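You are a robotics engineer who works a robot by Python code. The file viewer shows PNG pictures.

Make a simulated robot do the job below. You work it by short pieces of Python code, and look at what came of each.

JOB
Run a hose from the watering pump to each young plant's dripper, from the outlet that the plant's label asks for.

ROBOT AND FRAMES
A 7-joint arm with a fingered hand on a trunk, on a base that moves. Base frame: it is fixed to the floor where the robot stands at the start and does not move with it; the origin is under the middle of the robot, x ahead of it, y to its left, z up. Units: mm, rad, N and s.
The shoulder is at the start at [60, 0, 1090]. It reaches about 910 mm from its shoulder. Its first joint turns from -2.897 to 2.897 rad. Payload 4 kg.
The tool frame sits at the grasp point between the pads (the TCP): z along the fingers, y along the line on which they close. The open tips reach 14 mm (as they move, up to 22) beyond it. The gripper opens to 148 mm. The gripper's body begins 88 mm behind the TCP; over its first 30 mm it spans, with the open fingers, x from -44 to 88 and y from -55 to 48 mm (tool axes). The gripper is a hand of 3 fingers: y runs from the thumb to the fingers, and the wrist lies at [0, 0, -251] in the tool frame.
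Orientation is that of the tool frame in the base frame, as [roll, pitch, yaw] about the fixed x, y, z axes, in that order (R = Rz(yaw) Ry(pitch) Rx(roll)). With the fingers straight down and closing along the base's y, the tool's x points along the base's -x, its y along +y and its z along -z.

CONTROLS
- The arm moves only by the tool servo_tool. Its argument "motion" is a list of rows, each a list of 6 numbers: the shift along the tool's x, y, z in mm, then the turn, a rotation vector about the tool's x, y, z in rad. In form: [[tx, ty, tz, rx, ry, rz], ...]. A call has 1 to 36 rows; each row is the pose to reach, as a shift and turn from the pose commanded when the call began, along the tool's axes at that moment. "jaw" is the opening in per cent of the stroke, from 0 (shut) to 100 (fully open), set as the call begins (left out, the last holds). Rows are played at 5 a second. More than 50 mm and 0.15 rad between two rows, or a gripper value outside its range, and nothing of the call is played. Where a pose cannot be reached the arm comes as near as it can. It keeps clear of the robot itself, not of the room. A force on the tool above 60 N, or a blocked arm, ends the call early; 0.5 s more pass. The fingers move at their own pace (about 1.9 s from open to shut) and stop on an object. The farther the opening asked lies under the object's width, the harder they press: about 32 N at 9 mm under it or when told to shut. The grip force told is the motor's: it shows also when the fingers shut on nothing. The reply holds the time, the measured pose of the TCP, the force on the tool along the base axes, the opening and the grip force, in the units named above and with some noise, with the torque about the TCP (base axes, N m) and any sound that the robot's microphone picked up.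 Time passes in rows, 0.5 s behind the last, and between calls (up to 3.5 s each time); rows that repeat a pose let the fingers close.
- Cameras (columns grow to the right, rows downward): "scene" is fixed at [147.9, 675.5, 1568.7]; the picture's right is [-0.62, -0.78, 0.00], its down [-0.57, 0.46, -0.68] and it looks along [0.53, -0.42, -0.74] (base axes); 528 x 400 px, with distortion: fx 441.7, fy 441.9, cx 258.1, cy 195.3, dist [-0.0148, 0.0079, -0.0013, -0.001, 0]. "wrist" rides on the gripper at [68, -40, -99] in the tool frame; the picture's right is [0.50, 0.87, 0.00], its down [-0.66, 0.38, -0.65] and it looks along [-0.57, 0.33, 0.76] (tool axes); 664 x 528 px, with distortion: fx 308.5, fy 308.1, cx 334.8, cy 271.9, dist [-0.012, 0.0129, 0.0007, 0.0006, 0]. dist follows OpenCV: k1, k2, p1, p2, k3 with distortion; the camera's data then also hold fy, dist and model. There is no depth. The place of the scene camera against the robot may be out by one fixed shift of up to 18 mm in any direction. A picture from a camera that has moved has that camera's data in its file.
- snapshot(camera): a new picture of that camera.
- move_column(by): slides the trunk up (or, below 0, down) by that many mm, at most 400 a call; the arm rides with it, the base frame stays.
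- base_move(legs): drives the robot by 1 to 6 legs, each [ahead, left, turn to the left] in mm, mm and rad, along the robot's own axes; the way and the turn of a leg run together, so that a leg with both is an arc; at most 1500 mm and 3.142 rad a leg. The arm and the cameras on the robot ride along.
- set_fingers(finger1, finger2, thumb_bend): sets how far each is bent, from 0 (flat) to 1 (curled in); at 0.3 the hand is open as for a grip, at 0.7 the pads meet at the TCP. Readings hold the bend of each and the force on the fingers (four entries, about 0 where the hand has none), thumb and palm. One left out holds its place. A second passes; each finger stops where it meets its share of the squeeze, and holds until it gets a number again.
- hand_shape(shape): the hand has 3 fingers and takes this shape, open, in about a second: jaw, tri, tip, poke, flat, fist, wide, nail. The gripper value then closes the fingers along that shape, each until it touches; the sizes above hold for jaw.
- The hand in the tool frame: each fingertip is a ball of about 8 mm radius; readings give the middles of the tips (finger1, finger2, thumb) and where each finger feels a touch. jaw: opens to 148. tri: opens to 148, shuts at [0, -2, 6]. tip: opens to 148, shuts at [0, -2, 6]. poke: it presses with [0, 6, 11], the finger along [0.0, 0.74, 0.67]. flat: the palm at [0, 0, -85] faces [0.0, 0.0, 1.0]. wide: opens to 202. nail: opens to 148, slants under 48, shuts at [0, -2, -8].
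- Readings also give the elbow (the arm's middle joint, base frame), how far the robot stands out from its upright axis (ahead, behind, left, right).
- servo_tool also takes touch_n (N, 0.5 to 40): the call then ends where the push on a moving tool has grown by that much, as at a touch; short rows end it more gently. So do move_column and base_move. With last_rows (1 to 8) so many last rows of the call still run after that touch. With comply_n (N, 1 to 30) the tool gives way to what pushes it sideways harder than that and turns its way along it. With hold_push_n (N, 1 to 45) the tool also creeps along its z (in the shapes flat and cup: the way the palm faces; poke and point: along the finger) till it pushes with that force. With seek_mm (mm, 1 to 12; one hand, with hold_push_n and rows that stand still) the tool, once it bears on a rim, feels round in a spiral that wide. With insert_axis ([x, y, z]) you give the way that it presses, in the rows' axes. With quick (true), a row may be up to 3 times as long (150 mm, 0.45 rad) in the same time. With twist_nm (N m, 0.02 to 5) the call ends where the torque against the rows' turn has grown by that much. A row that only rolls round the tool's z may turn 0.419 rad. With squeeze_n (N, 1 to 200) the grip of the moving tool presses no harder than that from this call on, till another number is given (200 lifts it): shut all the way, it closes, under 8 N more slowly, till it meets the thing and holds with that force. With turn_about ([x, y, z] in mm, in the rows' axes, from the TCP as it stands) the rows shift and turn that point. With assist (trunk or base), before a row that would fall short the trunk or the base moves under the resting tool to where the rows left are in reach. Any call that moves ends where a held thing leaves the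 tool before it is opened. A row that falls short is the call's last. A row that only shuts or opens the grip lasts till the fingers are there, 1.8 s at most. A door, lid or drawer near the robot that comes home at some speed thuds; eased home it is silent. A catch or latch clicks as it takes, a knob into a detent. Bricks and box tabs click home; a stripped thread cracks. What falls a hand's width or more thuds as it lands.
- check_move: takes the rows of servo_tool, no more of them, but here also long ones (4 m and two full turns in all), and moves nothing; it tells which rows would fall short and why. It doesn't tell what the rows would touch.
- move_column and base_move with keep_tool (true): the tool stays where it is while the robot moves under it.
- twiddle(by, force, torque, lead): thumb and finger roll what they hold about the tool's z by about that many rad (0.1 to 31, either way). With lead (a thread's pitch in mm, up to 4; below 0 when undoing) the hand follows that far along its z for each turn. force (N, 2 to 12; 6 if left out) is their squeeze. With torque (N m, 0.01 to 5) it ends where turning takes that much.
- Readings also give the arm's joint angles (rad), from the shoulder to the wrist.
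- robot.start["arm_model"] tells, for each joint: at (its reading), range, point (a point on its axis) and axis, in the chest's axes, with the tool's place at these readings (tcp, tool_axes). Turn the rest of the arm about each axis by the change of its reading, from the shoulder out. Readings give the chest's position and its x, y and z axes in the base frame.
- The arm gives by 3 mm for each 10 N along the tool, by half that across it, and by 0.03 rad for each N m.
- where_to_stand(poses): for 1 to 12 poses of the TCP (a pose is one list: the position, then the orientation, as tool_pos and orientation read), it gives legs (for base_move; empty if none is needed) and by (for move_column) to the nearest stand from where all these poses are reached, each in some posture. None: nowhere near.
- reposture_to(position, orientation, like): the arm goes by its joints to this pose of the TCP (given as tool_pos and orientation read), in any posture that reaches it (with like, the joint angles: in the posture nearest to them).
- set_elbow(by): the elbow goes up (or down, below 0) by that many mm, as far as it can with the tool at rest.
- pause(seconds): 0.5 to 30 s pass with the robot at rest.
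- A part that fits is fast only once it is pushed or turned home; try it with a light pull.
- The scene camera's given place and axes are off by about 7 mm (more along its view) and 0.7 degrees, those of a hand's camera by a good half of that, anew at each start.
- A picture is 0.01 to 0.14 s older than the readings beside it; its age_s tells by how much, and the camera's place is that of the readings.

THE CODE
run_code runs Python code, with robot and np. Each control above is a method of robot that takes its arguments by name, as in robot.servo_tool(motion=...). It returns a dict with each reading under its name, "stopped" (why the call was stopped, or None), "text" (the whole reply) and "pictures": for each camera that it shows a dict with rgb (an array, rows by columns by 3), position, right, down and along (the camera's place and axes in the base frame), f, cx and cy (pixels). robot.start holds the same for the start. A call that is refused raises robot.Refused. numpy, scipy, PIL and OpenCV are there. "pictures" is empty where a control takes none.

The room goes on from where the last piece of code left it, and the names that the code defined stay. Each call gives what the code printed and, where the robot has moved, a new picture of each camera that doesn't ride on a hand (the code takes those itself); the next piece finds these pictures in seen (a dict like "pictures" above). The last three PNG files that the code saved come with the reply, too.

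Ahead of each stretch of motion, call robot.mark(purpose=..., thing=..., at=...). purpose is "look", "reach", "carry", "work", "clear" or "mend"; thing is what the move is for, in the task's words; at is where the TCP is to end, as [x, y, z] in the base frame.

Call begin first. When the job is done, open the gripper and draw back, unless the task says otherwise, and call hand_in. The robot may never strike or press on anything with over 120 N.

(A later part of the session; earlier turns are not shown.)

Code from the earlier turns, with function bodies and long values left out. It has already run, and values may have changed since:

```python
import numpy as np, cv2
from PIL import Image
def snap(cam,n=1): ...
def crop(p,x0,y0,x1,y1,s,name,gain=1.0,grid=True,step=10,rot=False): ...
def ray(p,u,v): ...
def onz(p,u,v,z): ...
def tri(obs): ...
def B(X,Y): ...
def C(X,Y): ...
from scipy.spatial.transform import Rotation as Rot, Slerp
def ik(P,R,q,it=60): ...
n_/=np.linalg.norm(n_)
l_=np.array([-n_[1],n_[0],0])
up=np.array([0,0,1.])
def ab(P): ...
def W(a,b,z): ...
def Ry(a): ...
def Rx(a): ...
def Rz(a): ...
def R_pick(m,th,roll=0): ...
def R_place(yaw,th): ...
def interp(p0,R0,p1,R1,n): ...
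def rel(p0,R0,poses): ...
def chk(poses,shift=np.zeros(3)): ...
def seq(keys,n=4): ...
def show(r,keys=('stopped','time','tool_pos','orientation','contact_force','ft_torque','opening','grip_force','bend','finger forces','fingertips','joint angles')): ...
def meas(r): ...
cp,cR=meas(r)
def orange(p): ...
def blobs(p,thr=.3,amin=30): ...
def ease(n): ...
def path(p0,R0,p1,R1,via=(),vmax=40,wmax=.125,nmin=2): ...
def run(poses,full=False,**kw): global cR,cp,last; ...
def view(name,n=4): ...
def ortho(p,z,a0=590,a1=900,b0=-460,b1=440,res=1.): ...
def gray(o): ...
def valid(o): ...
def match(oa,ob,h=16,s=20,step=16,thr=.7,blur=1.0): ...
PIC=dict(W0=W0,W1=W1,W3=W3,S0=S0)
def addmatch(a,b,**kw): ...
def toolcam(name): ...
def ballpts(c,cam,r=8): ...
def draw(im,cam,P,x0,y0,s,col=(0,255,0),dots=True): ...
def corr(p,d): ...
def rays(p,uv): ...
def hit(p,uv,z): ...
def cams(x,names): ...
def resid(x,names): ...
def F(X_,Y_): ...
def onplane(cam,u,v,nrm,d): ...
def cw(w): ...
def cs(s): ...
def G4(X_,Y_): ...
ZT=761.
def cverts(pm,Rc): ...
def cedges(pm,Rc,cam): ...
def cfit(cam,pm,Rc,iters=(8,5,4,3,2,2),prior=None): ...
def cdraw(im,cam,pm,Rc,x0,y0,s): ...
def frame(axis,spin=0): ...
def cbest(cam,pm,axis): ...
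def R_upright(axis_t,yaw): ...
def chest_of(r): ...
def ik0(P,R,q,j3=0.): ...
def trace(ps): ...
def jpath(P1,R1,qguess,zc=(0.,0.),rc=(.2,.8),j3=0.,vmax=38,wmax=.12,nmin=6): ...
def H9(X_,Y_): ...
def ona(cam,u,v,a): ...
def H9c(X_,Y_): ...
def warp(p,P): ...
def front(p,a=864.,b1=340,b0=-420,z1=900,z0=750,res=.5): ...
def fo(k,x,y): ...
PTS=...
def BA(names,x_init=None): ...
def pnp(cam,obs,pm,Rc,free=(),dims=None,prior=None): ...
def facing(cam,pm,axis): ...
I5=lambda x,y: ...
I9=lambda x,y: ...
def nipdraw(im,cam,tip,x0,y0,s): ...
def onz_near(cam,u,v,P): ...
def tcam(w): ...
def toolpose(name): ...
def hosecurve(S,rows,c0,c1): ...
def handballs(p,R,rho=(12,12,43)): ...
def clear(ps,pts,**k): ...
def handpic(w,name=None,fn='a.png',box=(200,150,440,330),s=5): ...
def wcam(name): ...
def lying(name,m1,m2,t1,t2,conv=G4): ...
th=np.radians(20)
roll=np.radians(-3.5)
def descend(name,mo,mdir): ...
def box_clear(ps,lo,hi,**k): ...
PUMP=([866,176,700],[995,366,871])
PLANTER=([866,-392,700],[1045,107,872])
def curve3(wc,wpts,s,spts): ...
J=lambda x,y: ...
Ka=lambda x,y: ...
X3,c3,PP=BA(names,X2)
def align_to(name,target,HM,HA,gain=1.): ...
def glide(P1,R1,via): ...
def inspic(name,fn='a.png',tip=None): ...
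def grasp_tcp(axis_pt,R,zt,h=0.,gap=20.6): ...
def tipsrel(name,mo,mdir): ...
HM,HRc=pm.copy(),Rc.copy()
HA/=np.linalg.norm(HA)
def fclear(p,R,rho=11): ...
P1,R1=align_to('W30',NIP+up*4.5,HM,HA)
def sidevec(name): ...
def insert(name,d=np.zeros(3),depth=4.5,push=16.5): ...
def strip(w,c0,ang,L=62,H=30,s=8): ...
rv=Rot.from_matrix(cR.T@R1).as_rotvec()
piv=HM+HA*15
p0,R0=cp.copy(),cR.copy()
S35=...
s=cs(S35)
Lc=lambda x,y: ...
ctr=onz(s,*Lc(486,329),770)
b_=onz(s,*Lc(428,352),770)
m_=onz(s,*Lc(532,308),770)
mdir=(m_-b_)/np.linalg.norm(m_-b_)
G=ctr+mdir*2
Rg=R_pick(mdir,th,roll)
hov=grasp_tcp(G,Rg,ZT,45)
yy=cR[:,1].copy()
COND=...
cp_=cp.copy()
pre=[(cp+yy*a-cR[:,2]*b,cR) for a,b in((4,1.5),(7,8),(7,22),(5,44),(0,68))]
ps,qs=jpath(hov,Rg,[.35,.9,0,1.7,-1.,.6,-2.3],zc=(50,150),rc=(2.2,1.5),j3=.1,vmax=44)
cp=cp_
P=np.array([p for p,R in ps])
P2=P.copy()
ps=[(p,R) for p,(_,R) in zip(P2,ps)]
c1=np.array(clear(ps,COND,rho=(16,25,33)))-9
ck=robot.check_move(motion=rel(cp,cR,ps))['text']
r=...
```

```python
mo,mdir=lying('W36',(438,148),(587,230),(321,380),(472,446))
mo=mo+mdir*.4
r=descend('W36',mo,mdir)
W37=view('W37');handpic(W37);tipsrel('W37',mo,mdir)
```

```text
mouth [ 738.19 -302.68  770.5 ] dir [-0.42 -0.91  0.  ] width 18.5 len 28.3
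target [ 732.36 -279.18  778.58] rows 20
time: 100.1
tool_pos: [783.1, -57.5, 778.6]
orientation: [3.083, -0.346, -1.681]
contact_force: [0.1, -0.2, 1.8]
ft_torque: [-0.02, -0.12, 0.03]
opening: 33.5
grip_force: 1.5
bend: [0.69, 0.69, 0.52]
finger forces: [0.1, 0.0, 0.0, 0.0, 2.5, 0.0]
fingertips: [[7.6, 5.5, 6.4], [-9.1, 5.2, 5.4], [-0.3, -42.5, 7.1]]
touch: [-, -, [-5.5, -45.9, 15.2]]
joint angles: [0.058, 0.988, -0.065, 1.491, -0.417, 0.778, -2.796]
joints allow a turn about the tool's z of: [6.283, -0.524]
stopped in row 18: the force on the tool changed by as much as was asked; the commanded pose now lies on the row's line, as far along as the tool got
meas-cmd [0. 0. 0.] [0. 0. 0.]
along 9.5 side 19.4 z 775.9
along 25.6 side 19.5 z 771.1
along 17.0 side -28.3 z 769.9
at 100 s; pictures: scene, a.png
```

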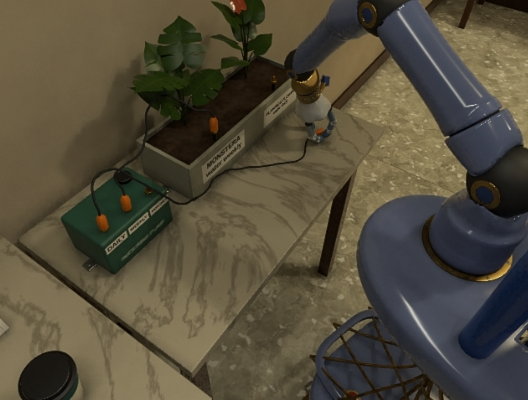

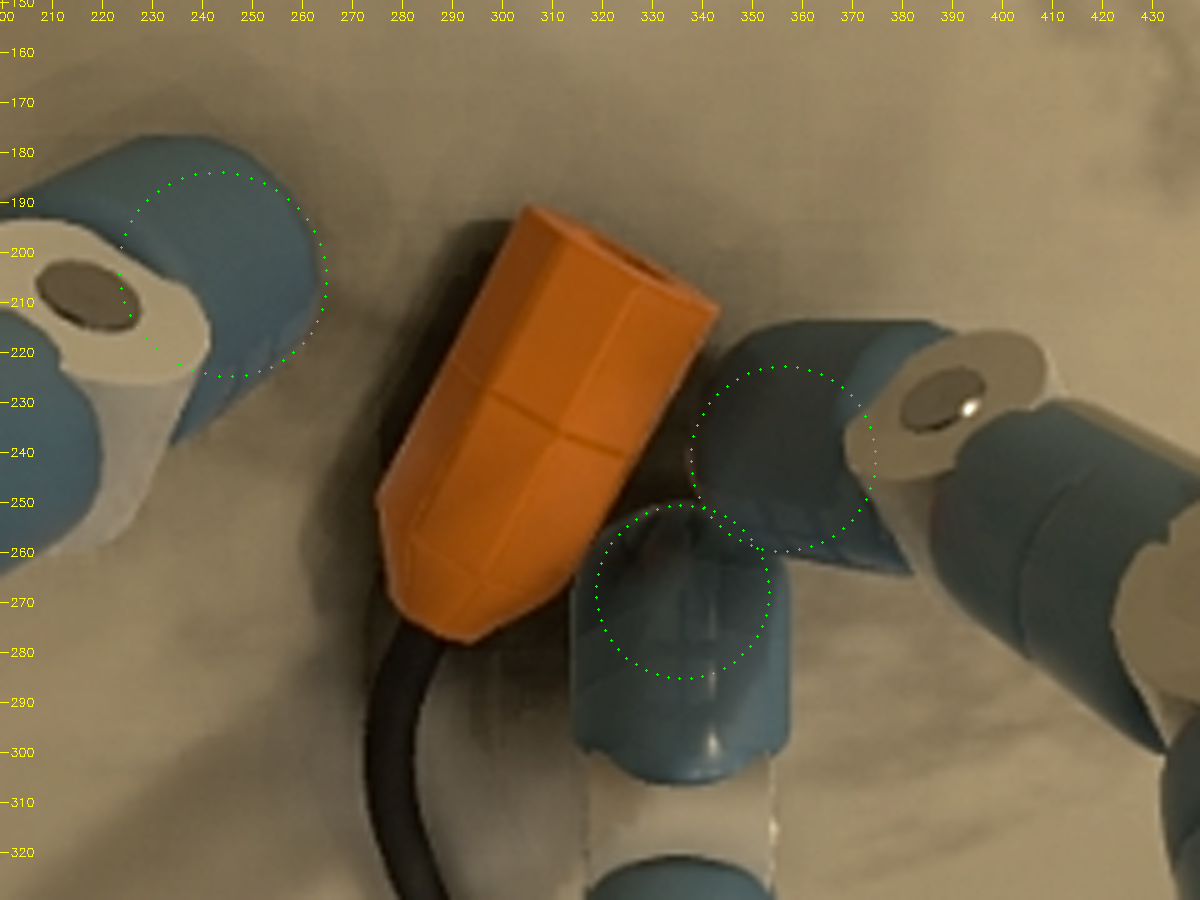

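```python
r=robot.set_fingers(finger1=0.697,finger2=0.697,thumb_bend=0.80);last=r;show(r)
W38=view('W38');handpic(W38)
t=tcam(W38)
res=[cfit(t,np.array([14,-4.5,16.5]),frame(np.array([-.93,-.02,-.36]),s_),iters=(8,6,4,3,2)) for s_ in np.radians([0,11,22,33])]
for o in res:print(o[0],o[1][:,2],o[2],o[3])
print(ab(PP['flam_hex']))
```

```text
stopped: None
time: 101.3
tool_pos: [782.9, -57.4, 779.1]
orientation: [3.083, -0.346, -1.681]
contact_force: [-0.5, 0.2, 4.0]
ft_torque: [-0.01, -0.1, -0.01]
opening: 16.2
grip_force: 8.0
bend: [0.69, 0.69, 0.63]
finger forces: [2.8, 3.4, 0.0, 0.0, 10.2, 0.0]
fingertips: [[7.6, 5.5, 6.4], [-9.1, 5.8, 4.4], [0.1, -25.8, 7.7]]
joint angles: [0.058, 0.986, -0.065, 1.491, -0.417, 0.778, -2.798]
[14.02 -9.29 12.95] [-0.91 -0.09 -0.4 ] 78 0.3230023281405422
[13.93 -9.29 13.06] [-0.91 -0.09 -0.4 ] 75 0.3236599770112849
[14.01 -9.33 12.93] [-0.92 -0.09 -0.39] 78 0.28858337040707654
[13.97 -9.29 13.03] [-0.91 -0.09 -0.4 ] 75 0.30818614366226305
[ 894.23 -276.92  888.57]
at 101 s; pictures: scene, a.png
```

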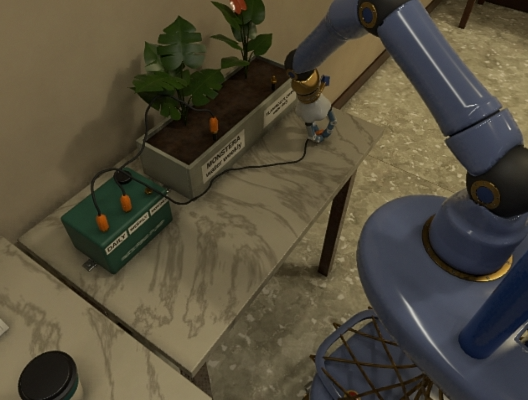

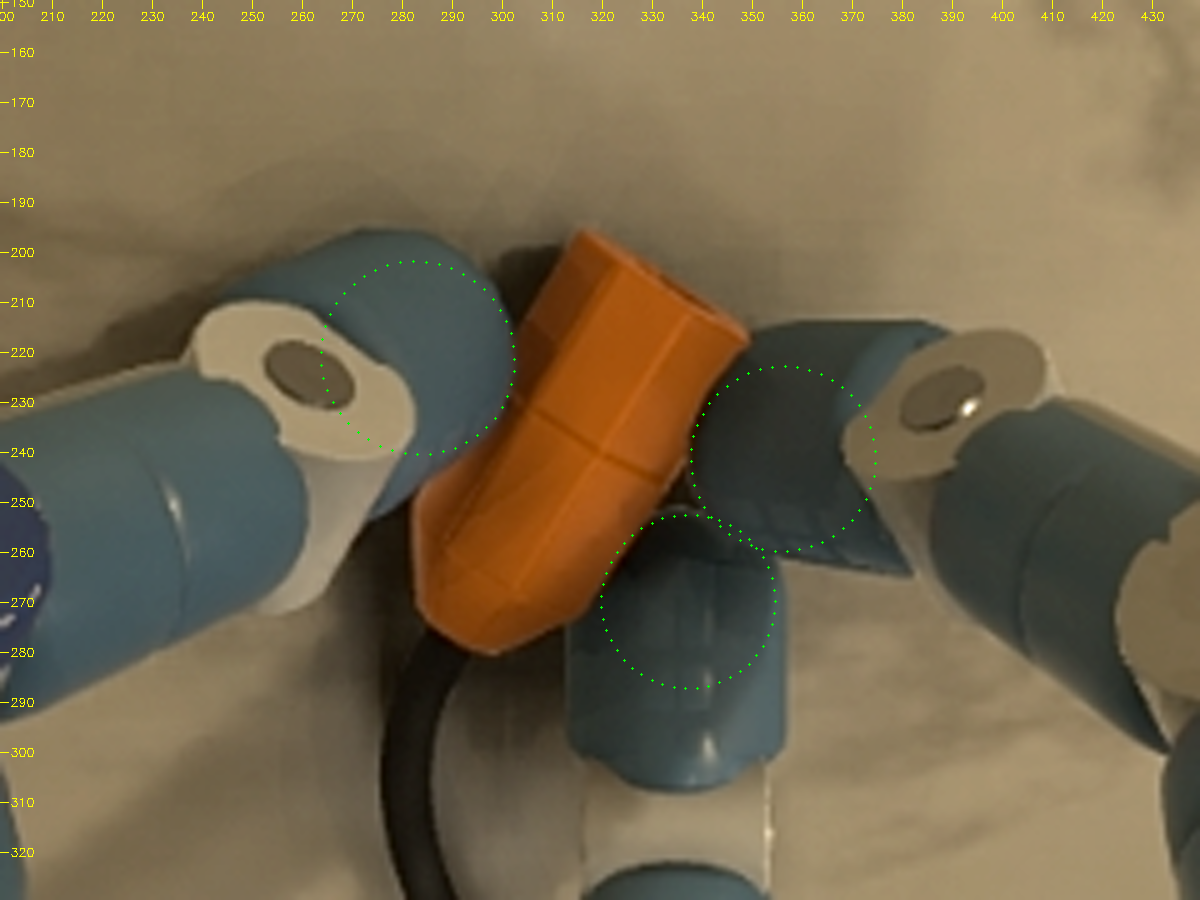

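```python
NIP=W(893.3,-277.0,902.6)
robot.mark(purpose='carry',thing='long hose connector to the Flamingo flower dripper',at=list(map(float,NIP+up*8-n_*13)))
r=run([(cp+up*z,cR) for z in (2,6,13,20)])
if r['grip_force']<17:
    r=robot.set_fingers(thumb_bend=0.80);last=r;show(r)
W39=view('W39');handpic(W39)
t=tcam(W39)
res=[cfit(t,np.array([14,-5.5,16.5]),frame(np.array([-.92,-.02,-.38]),s_),iters=(8,6,4,3,2)) for s_ in np.radians([0,11,22,33])]
for o in res:print(o[0],o[1][:,2],o[2],o[3])
```

```text
time: 102.6
tool_pos: [783.3, -58.1, 799.4]
orientation: [3.078, -0.345, -1.682]
contact_force: [-0.1, 0.3, -0.4]
ft_torque: [-0.01, -0.01, 0.01]
opening: 16.8
grip_force: 5.2
bend: [0.69, 0.7, 0.62]
finger forces: [2.4, 3.0, 0.1, 0.0, 5.4, 0.0]
fingertips: [[9.7, 4.1, 5.3], [-7.6, 3.5, 5.2], [-0.4, -27.2, 7.6]]
touch: [[8.8, -1.6, 8.3], [-7.0, -2.2, 6.2], [-0.6, -20.8, 9.1]]
joint angles: [0.063, 0.946, -0.056, 1.499, -0.415, 0.813, -2.812]
joints allow a turn about the tool's z of: [6.283, -0.524]
meas-cmd [ 0.2 -0.6  0.8] [ 0.09  0.26 -0.15]
stopped: None
time: 103.4
tool_pos: [783.3, -58.1, 799.3]
orientation: [3.078, -0.345, -1.682]
contact_force: [0.3, 0.7, 0.0]
ft_torque: [0.01, -0.01, 0.04]
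opening: 15.0
grip_force: 16.1
bend: [0.67, 0.66, 0.67]
finger forces: [7.9, 8.2, 0.0, 0.0, 16.6, 0.0]
fingertips: [[8.1, 9.2, 6.9], [-9.4, 9.2, 8.0], [-0.2, -20.2, 8.7]]
joint angles: [0.063, 0.946, -0.056, 1.497, -0.415, 0.815, -2.812]
[14.1  -6.18 14.42] [-0.92 -0.08 -0.38] 67 0.312648317986988
[14.07 -6.16 14.48] [-0.92 -0.08 -0.38] 66 0.24046316572240617
[14.11 -6.24 14.4 ] [-0.92 -0.08 -0.38] 67 0.2633694477691587
[14.11 -6.17 14.43] [-0.92 -0.08 -0.38] 67 0.2669719034869293
at 104 s; pictures: scene, a.png
```

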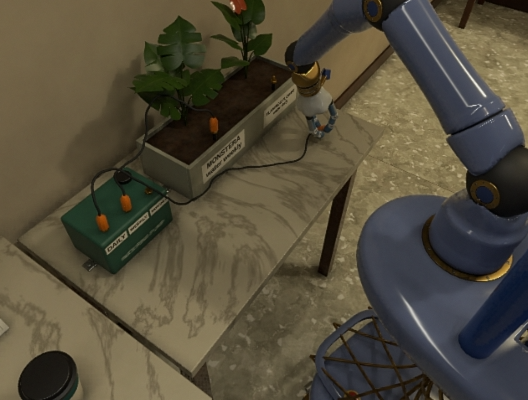

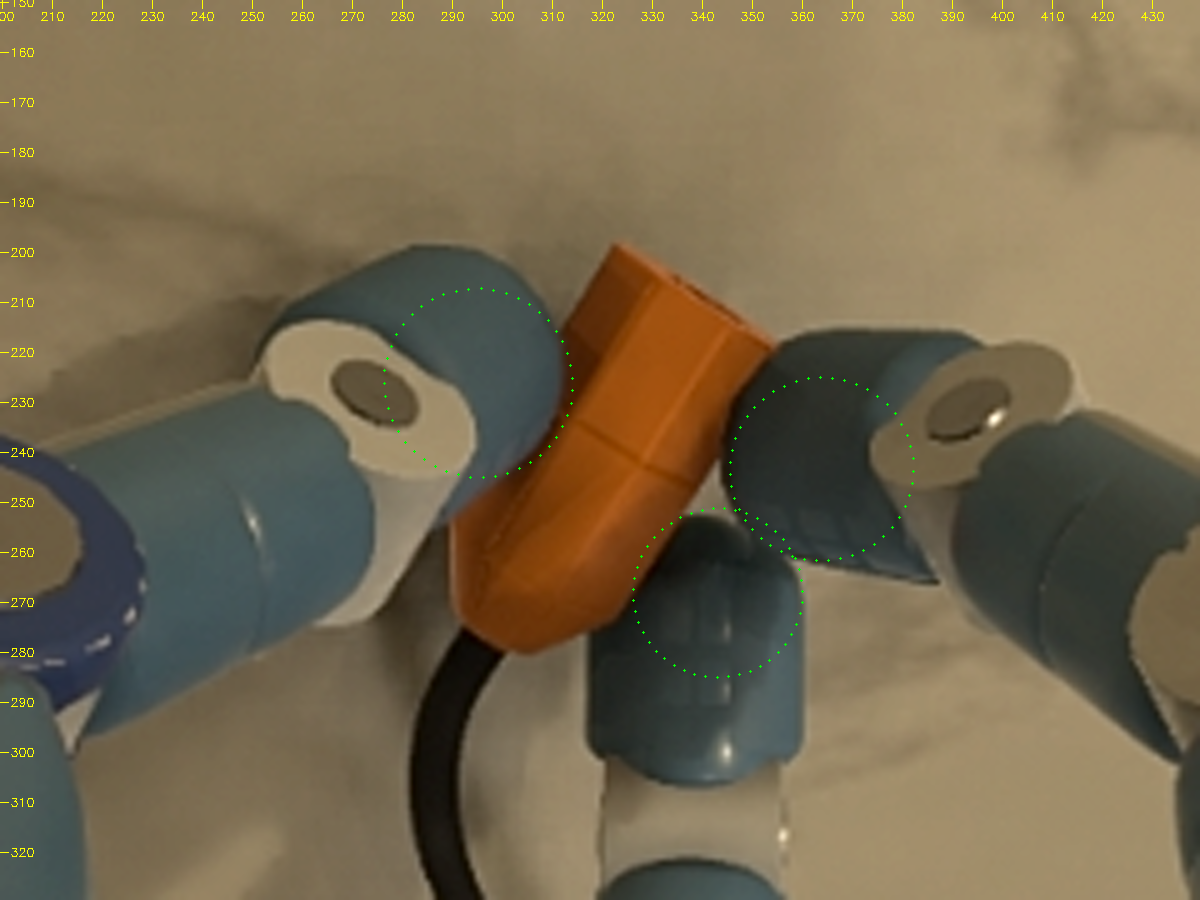

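```python
HA=np.array([-.92,-.07,-.385]);HA/=np.linalg.norm(HA);HM=np.array([13.2,-6.5,16.5])
R1=R_upright(HA,np.radians(-8));P1=NIP+up*22-Rz(-.14)@n_*16-R1@HM
ps,qs=jpath(P1,R1,[.2,.8,0,2.,-.5,-.8,-1.5],zc=(115,15),rc=(-.05,.6),j3=.15)
for (p,R),q in zip(ps,qs):print(ab(p).round(),ab(R[:,2]),q)
bc=box_clear(ps,*PLANTER,rho=(12,12,20));print(bc)
ck=robot.check_move(motion=rel(cp,cR,ps))['text'];print(ck)
if ck.startswith('every row') and min(bc)>25:
    r=run(ps)
    W40=view('W40');S40=snap('scene',6)
    crop(W40,0,0,664,528,2,'a.png',1.3,step=50);crop(S40,50,20,370,290,4,'b.png',1.4,step=20)
    crop(W40,280,110,400,290,7,'c.png',1.3)
```

```text
[ 734. -279.  808.] [-0.15 -0.29 -0.95] [ 0.07  0.9  -0.05  1.56 -0.42  0.76 -2.77]
[ 734. -278.  820.] [-0.1  -0.29 -0.95] [ 0.08  0.85 -0.05  1.62 -0.43  0.7  -2.72]
[ 736. -277.  833.] [-0.04 -0.28 -0.96] [ 0.1   0.79 -0.04  1.68 -0.43  0.64 -2.67]
[ 739. -276.  846.] [ 0.03 -0.28 -0.96] [ 0.11  0.73 -0.03  1.74 -0.44  0.57 -2.61]
[ 743. -275.  860.] [ 0.11 -0.28 -0.95] [ 0.13  0.68 -0.02  1.8  -0.45  0.49 -2.54]
[ 749. -273.  874.] [ 0.19 -0.28 -0.94] [ 0.15  0.63 -0.    1.85 -0.45  0.4  -2.47]
[ 756. -271.  887.] [ 0.27 -0.28 -0.92] [ 0.17  0.58  0.01  1.9  -0.46  0.31 -2.4 ]
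[ 764. -270.  899.] [ 0.35 -0.27 -0.9 ] [ 0.19  0.55  0.02  1.95 -0.47  0.22 -2.32]
[ 774. -268.  910.] [ 0.43 -0.27 -0.86] [ 0.21  0.52  0.03  1.98 -0.48  0.12 -2.24]
[ 784. -266.  919.] [ 0.51 -0.26 -0.82] [ 0.24  0.51  0.05  2.01 -0.49  0.02 -2.16]
[ 795. -265.  927.] [ 0.58 -0.25 -0.78] [ 0.26  0.51  0.06  2.03 -0.49 -0.08 -2.08]
[ 806. -263.  934.] [ 0.64 -0.23 -0.73] [ 0.28  0.51  0.07  2.04 -0.5  -0.17 -2.  ]
[ 817. -262.  939.] [ 0.7  -0.22 -0.69] [ 0.3   0.53  0.08  2.05 -0.51 -0.27 -1.92]
[ 828. -262.  942.] [ 0.75 -0.2  -0.64] [ 0.32  0.55  0.1   2.05 -0.52 -0.36 -1.84]
[ 837. -262.  944.] [ 0.79 -0.18 -0.59] [ 0.34  0.58  0.11  2.05 -0.53 -0.44 -1.77]
[ 846. -262.  945.] [ 0.83 -0.17 -0.54] [ 0.36  0.61  0.12  2.04 -0.53 -0.52 -1.7 ]
[ 853. -263.  945.] [ 0.86 -0.15 -0.49] [ 0.37  0.64  0.13  2.03 -0.54 -0.6  -1.64]
[ 859. -264.  945.] [ 0.88 -0.14 -0.45] [ 0.39  0.67  0.14  2.02 -0.54 -0.66 -1.59]
[ 864. -265.  944.] [ 0.9  -0.13 -0.42] [ 0.4   0.7   0.14  2.01 -0.55 -0.72 -1.54]
[ 868. -266.  943.] [ 0.91 -0.13 -0.39] [ 0.41  0.73  0.15  2.   -0.55 -0.76 -1.51]
[73, 75, 77, 81, 86, 86, 86, 82, 79, 74, 70, 67, 65, 60, 56, 53, 51, 48, 45, 42]
every row is in reach
fingertips at the last pose, as now bent (base frame): [[910.0, 1.0, 930.0], [918.0, 2.0, 947.0], [920.0, -26.0, 939.0]]
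time: 108.0
tool_pos: [907.8, -7.9, 940.7]
orientation: [-2.966, 1.16, -2.804]
contact_force: [0.8, 0.2, -0.6]
ft_torque: [0.0, 0.0, -0.02]
opening: 14.0
grip_force: 17.2
bend: [0.68, 0.68, 0.66]
finger forces: [9.0, 8.2, 0.0, 0.1, 17.2, 0.0]
fingertips: [[10.1, 5.5, 7.3], [-9.0, 5.9, 6.8], [-0.5, -21.7, 10.3]]
touch: [[11.5, -0.4, 15.2], [-8.6, 0.9, 8.4], [0.0, -17.2, 10.8]]
joint angles: [0.859, 0.876, 0.703, 1.993, -0.36, -0.583, -2.03]
joints allow a turn about the tool's z of: [6.283, -3.316]
meas-cmd [-0.24 -2.34 -1.95] [-0.08  0.5  -0.29]
at 108 s; pictures: scene, a.png, b.png, c.png
```

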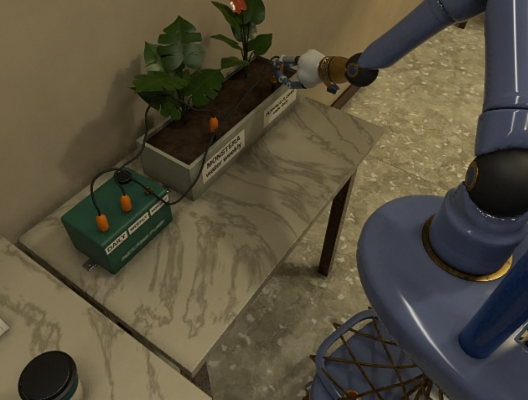

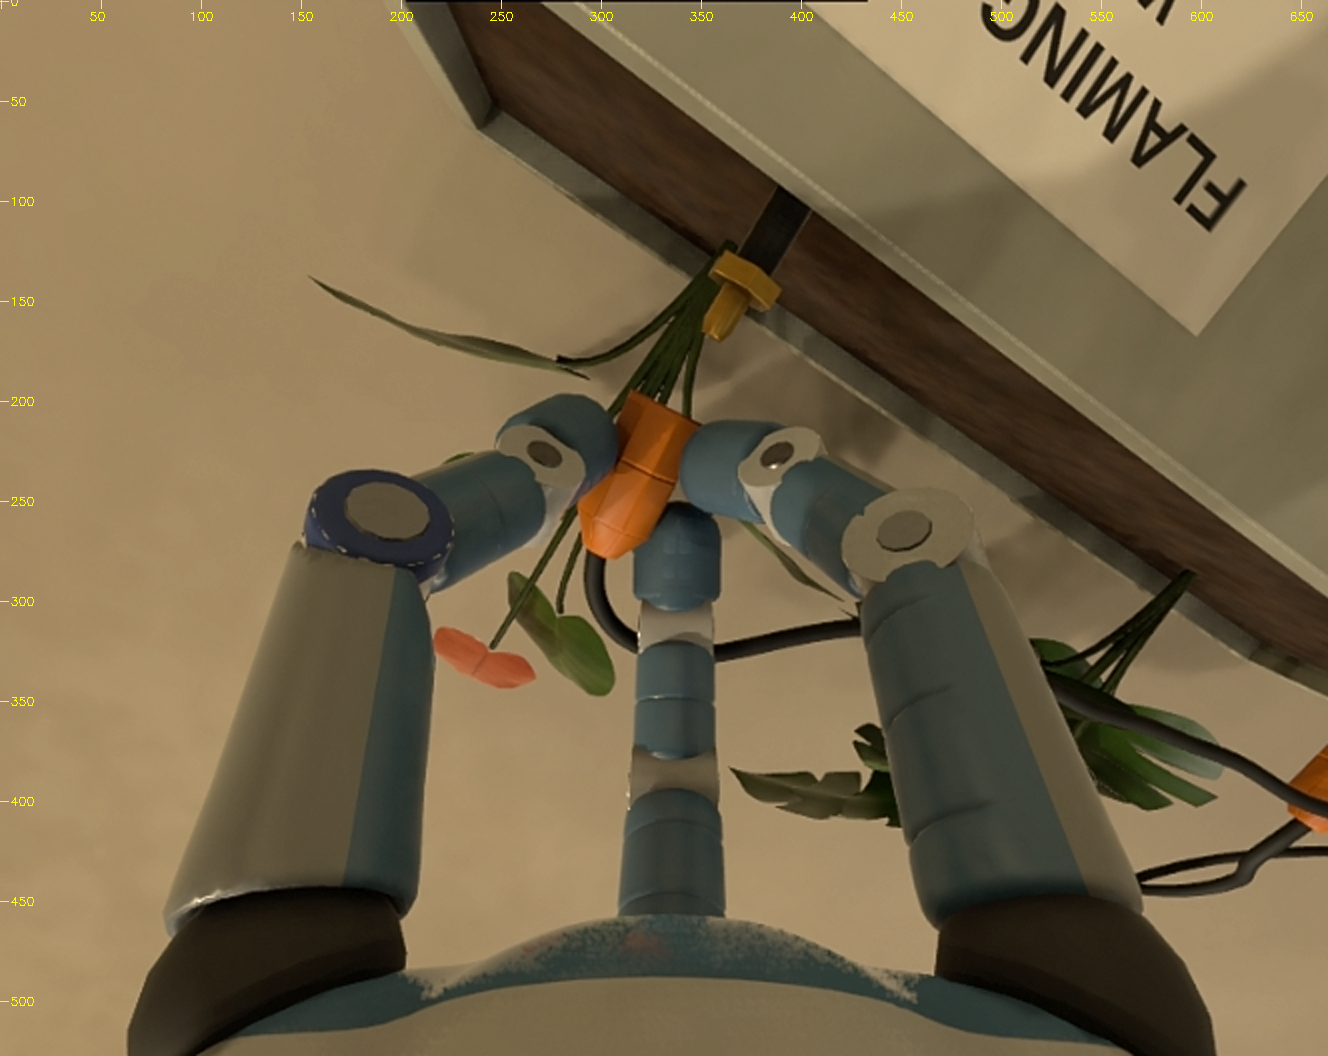

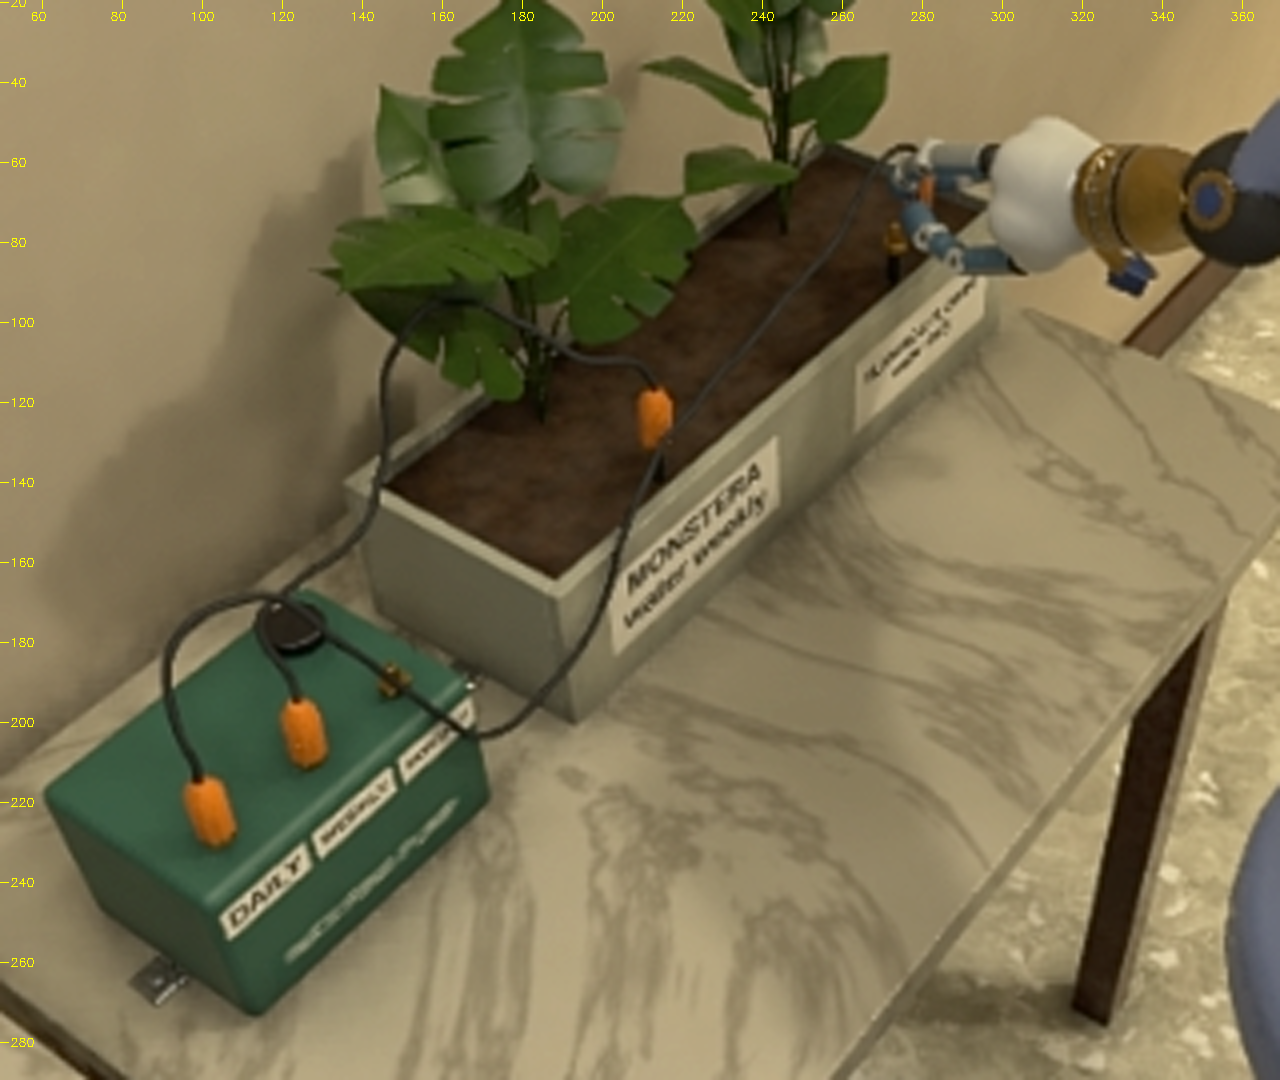

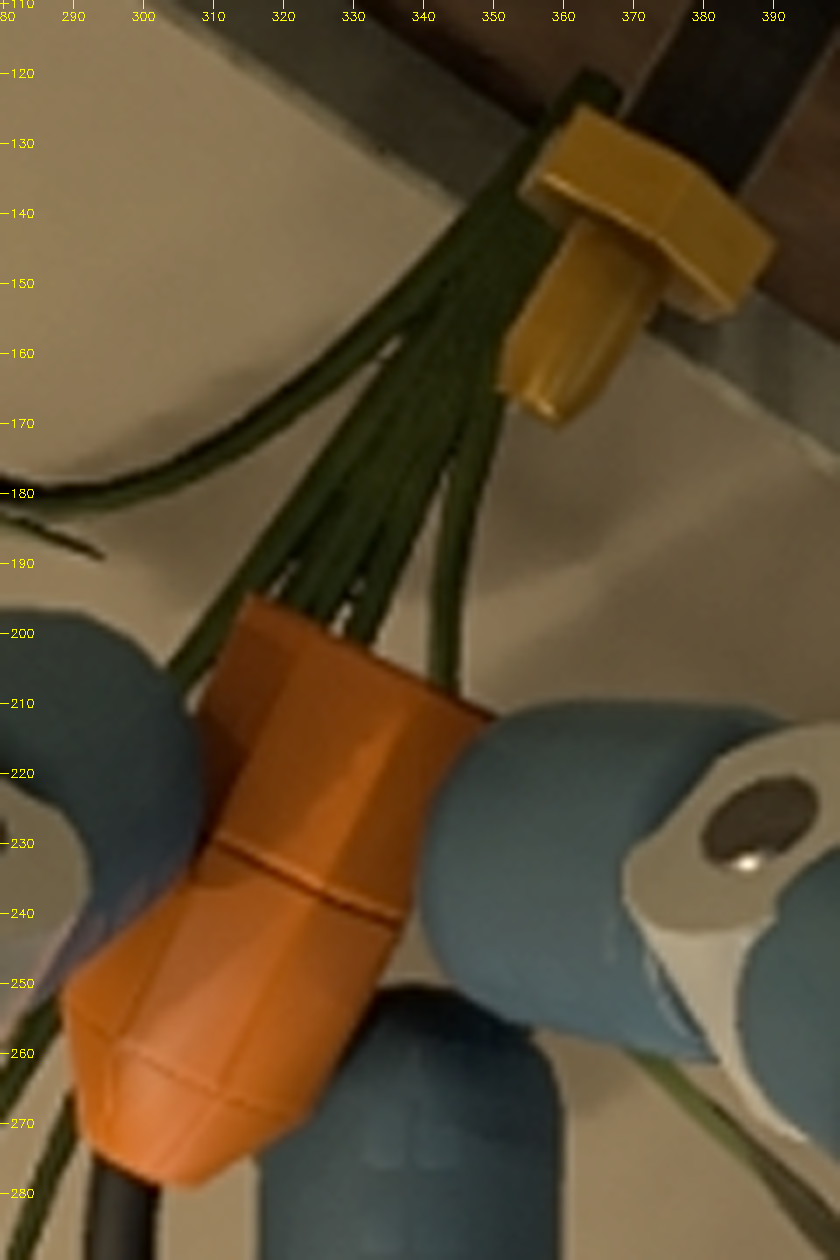

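```python
t=tcam(W40)
o40=[(0,3,*J(247,598)),(0,2,*J(310,630)),(0,1,*J(415,682)),(1,2,*J(215,842)),(1,1,*J(315,892)),(1,0,*J(403,922)),(2,3,*J(62,993)),(2,2,*J(115,1045)),(2,1,*J(213,1093)),(2,0,*J(310,1118))]
pm,Rc,_,e_=pnp(t,o40,HM,facing(t,HM,HA));print(pm,Rc[:,2],e_)
pm2,Rc2,k,e_=cfit(t,pm,Rc,iters=(2,2));print(pm2,Rc2[:,2],k,e_)
for c_ in last['fingertips']:
    d=np.array(c_)-pm;s=d@Rc[:,2];print(s,np.linalg.norm(d-s*Rc[:,2]),d-s*Rc[:,2])
p,R=toolpose('W40');print('mouth',ab(p+R@pm),ab(R@Rc[:,2]),ab(p+R@pm2),ab(R@Rc2[:,2]))
PIC['W40']=W40;PTS['flam_hex'].append(('W40',*J(649,219)));PTS['F_TL'].append(('W40',598.2,167.6))
PTS['flam_tip']=[('S0',*B(588,183)),('W0',*C(232,636)),('W40',*J(532,408))]
names=['W0','W1','W3','W4','W9','W21','W40']
X4,c4,PP=BA(names,X3)
c_=wcam('W40')
for k,xy in dict(tip=(532,408),hextop=(625,255)).items():print(k,ona(c_,*J(*xy),893.3))
print('label corner on a=866.3',ona(c_,598.2,167.6,866.3))
im=crop(W40,275,185,375,290,9,None,1.4);im2=im.copy();cdraw(im2,t,pm,Rc,275,185,9);Image.fromarray(np.hstack([im,im2])).save('b.png')
```

```text
[12.44 -8.52 19.04] [-0.91  0.03 -0.41] 0.3927131438874309
[13.9  -9.1  16.42] [-0.91  0.01 -0.42] 61 0.21154163165382323
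7.335875708185099 16.90846440355814 [ 4.34 13.82 -8.71]
24.946444538492376 13.959375406253686 [ 1.28 13.76 -1.95]
15.03837116138942 13.832856942139088 [  0.76 -13.58  -2.54]
mouth [ 879.23 -279.36  921.85] [-0.01  0.1   1.  ] [ 876.2  -279.62  921.57] [-0.02  0.08  1.  ]
wrist [-0.04  1.32 -5.32] [ 0.02 -0.14 -0.35] [0.39 0.64 0.42]
scene [-3.84 -6.53 -3.5 ] [-0.74  0.46 -0.7 ]
table 761.0162983625333
['W0', 'W1', 'W3', 'W4', 'W9', 'W21', 'W40']
[[ 0.89  1.14  1.2  -0.05  0.02 -0.1 ]
 [-0.54  0.18 -0.13  0.01 -0.02 -0.02]
 [ 0.19  0.34  0.36 -0.   -0.04  0.1 ]
 [-0.07  0.04 -0.22  0.   -0.01 -0.02]
 [ 0.47 -0.1  -0.22  0.01  0.06  0.02]
 [-0.35 -0.32 -0.04  0.02 -0.03 -0.01]
 [ 0.06  0.15  0.07 -0.01  0.    0.01]]
M_TL [866.23  67.6  851.02] [0.8  0.96 0.61] [0.3, 0.1, 0.1, 0.2]
M_BL [866.43  67.8  791.15] [1.09 0.99 1.15] [0.1, 0.1, 0.1]
M_BR [ 865.86 -103.06  791.1 ] [1.3  0.84 1.4 ] [0.2, 0.2, 0.1]
F_TL [ 867.61 -192.21  850.2 ] [0.82 0.75 0.76] [0.3, 0.2, 0.4, 0.0]
F_BR [ 865.88 -360.96  792.5 ] [1.9  0.91 1.8 ] [0.3, 0.3, 0.1]
P_TL [866.73 107.11 872.18] [0.77 1.   0.56] [0.4, 0.1, 0.1, 0.5]
Mo_TR [865.69 181.97 858.39] [0.78 1.01 0.58] [0.2, 0.3, 0.1, 0.2]
mon_hex [892.95 -17.46 888.65] [1.03 0.76 0.58] [0.4, 0.1, 0.5, 0.1]
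mon_tip [893.29 -17.37 902.64] [1.1  0.81 0.55] [0.1, 0.4, 0.4, 0.1]
monthly_hex [890.55 209.94 876.81] [0.82 0.64 0.53] [0.3, 0.0, 0.3, 0.0]
weekly_hex [890.27 271.91 877.05] [0.88 0.92 0.57] [0.2, 0.2, 0.6, 0.1]
rim_in [876.35  96.4  872.76] [0.79 1.03 0.55] [0.6, 0.1, 0.7, 0.4]
cap [964.48 211.5  878.94] [1.06 1.39 0.71] [0.4, 0.2, 1.0]
weekly_tip [890.71 272.01 891.31] [0.9  0.97 0.58] [0.4, 0.2, 0.1]
daily_hex [890.42 333.91 876.93] [0.95 1.19 0.68] [0.3, 0.1]
daily_tip [889.8  333.16 891.1 ] [0.94 1.17 0.68] [0.2, 0.1]
flam_hex [ 894.7  -277.14  887.86] [1.32 0.66 0.69] [0.4, 0.2, 0.3, 0.1]
flam_tip [ 893.81 -277.4   902.22] [1.42 0.76 0.63] [0.4, 0.9, 0.1]
tip [ 893.3  -277.67  902.45]
hextop [ 893.3  -277.61  890.97]
label corner on a=866.3 [ 866.3  -193.42  850.99]
at 108 s; pictures: b.png
```

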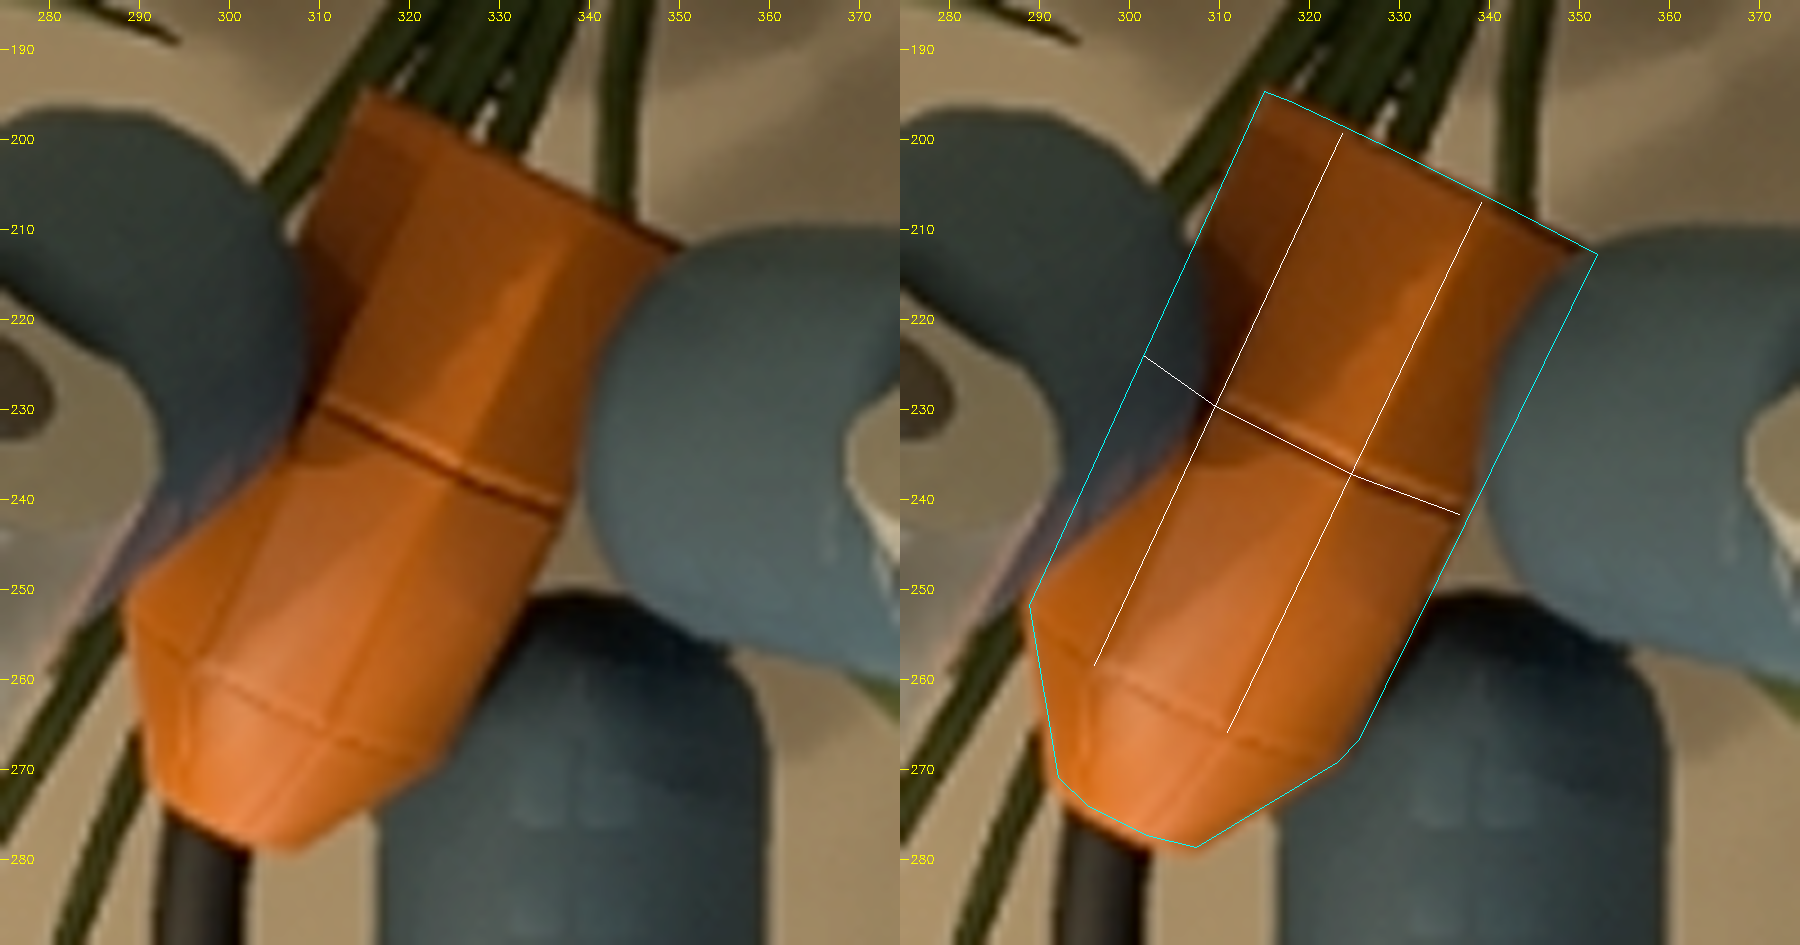

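```python
HM,HRc=pm-0.6*ray(t,333,203),Rc.copy();HA=Rc[:,2]+Rc2[:,2];HA/=np.linalg.norm(HA)
NIP=W(893.8,-277.5,902.4)
P1,R1=align_to('W40',NIP+up*4.5,HM,HA)
r=run(glide(P1,R1,np.array([.9,.9,.3])))
W41=view('W41');inspic('W41')
```

```text
time: 110.0
tool_pos: [923.5, -2.2, 928.2]
orientation: [3.094, 1.14, -3.007]
contact_force: [-0.2, -0.3, -0.3]
ft_torque: [-0.03, -0.02, 0.01]
opening: 14.0
grip_force: 16.9
bend: [0.68, 0.68, 0.66]
finger forces: [8.9, 8.2, 0.1, 0.0, 17.1, 0.1]
fingertips: [[10.1, 5.5, 7.3], [-9.0, 5.9, 6.8], [-0.5, -21.7, 10.3]]
touch: [[11.3, -0.6, 15.0], [-9.2, 1.2, 8.1], [-0.7, -18.0, 10.1]]
joint angles: [0.867, 0.948, 0.744, 1.913, -0.379, -0.496, -1.983]
joints allow a turn about the tool's z of: [6.283, -3.316]
meas-cmd [ 0.77 -1.29 -0.58] [-0.    0.66 -0.19]
mouth [ 894.76 -276.5   909.04] axis [ 0. -0.  1.] nipple [ 893.8 -277.5  902.4]
at 110 s; pictures: scene, a.png
```

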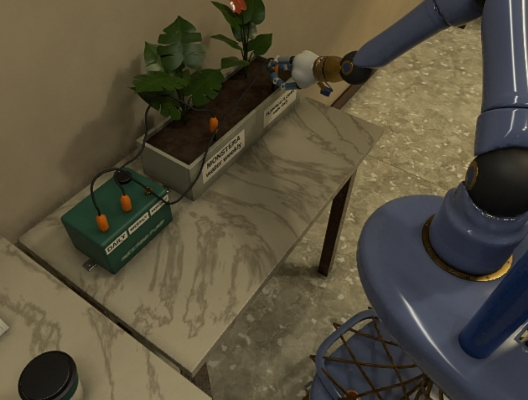

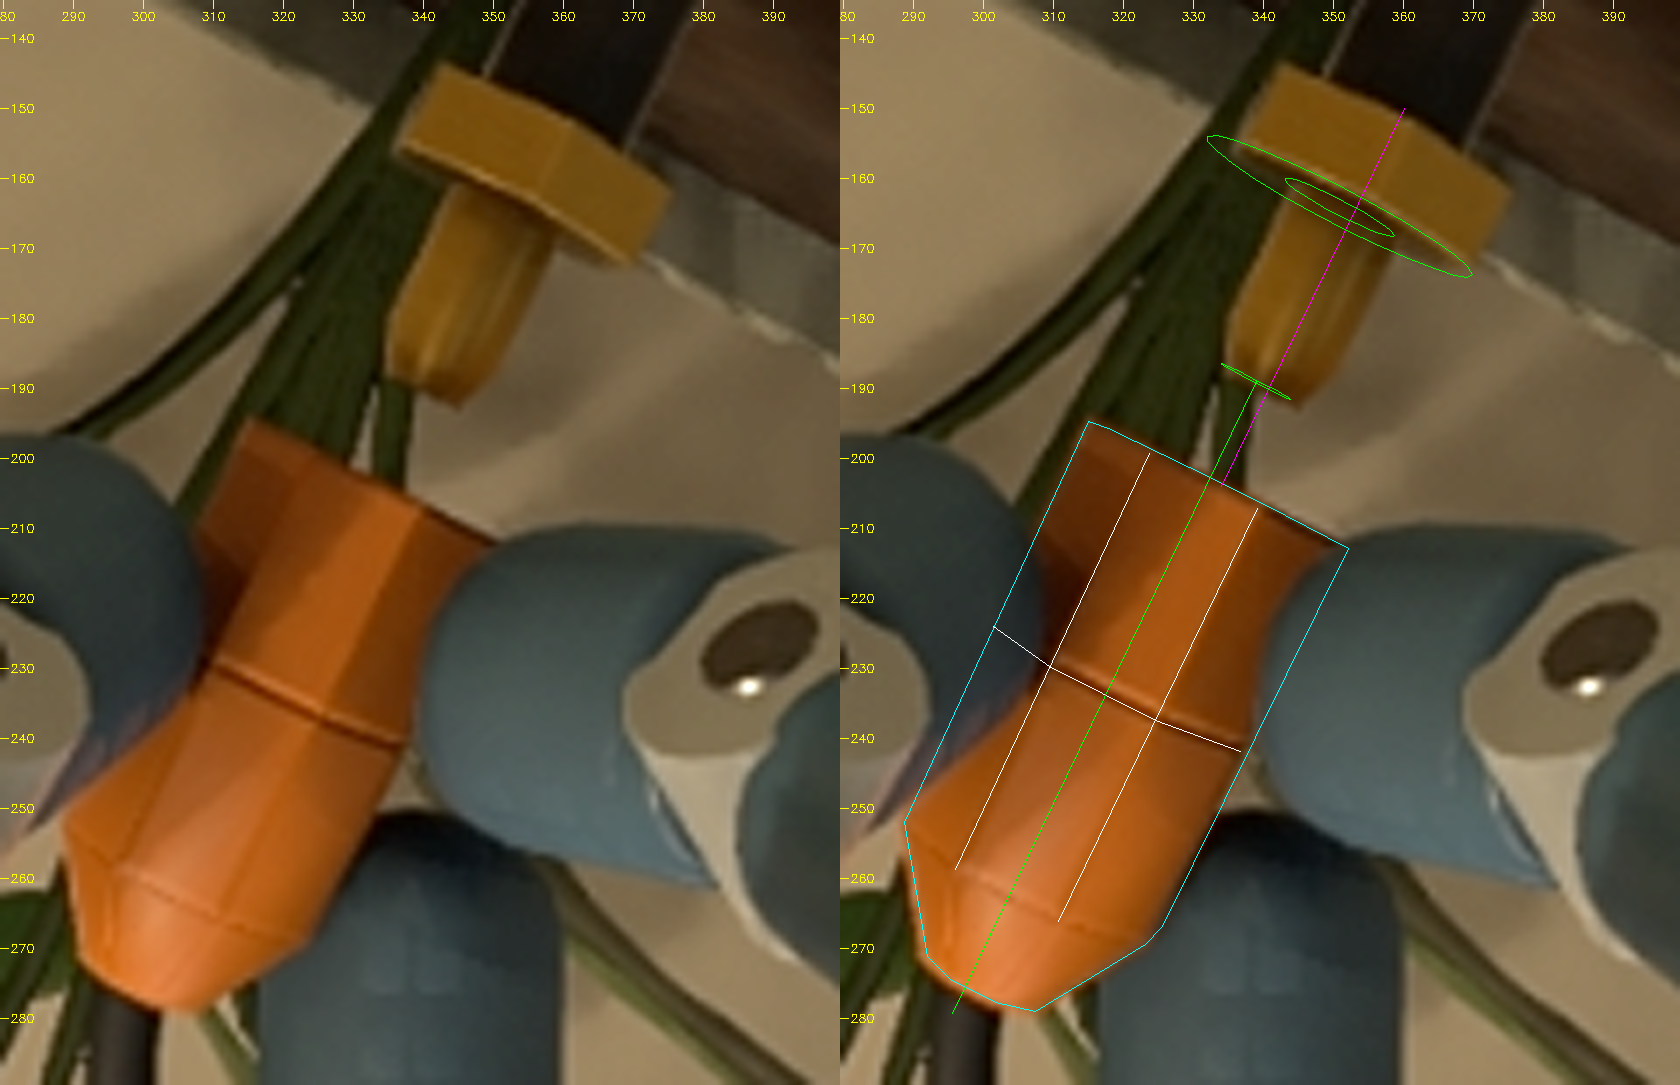

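```python
v,s=sidevec('W41');Rins=cR.copy()
robot.mark(purpose='work',thing='push the long hose onto the Flamingo flower dripper',at=list(map(float,cp-up*20)))
r=insert('W41',-v*.5-s*.1,depth=4.5,push=17.5)
W42=view('W42');inspic('W42')
```

```text
time: 112.2
tool_pos: [922.5, -3.4, 915.6]
orientation: [3.096, 1.143, -3.004]
contact_force: [0.4, 0.2, 3.4]
ft_torque: [0.0, -0.02, -0.02]
opening: 13.9
grip_force: 17.1
bend: [0.68, 0.68, 0.66]
finger forces: [9.4, 8.3, 0.0, 0.1, 17.0, 0.0]
fingertips: [[10.1, 5.5, 7.3], [-9.0, 5.9, 6.8], [-0.5, -21.7, 10.3]]
touch: [[9.9, 0.1, 16.2], [-9.2, 1.6, 7.8], [-0.3, -17.9, 10.7]]
joint angles: [0.859, 0.976, 0.73, 1.908, -0.391, -0.518, -1.988]
joints allow a turn about the tool's z of: [6.283, -3.316]
meas-cmd [ 0.18 -2.18 -2.04] [-0.03  0.48 -0.12]
time: 114.4
tool_pos: [921.8, -4.9, 903.3]
orientation: [3.111, 1.152, -2.99]
contact_force: [-2.8, -3.0, 14.4]
ft_torque: [-0.12, -0.15, 0.03]
opening: 11.7
grip_force: 13.2
bend: [0.69, 0.65, 0.66]
finger forces: [2.2, 10.6, 0.0, 0.0, 13.1, 0.0]
fingertips: [[10.6, 5.1, 3.3], [-14.1, 8.3, 9.1], [0.0, -20.0, 9.2]]
touch: [[11.6, -0.5, 13.2], [-14.0, 2.3, 9.2], [-1.4, -14.6, 10.0]]
joint angles: [0.846, 1.009, 0.709, 1.901, -0.407, -0.552, -1.997]
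joints allow a turn about the tool's z of: [6.283, -3.316]
heard: snap
meas-cmd [-0.52 -3.68  3.16] [-0.3  -0.08 -0.1 ]
mouth [ 892.36 -278.56  884.71] axis [-0.01  0.01  1.  ] nipple [ 893.8 -277.5  902.4]
at 114 s; pictures: scene, a.png
```

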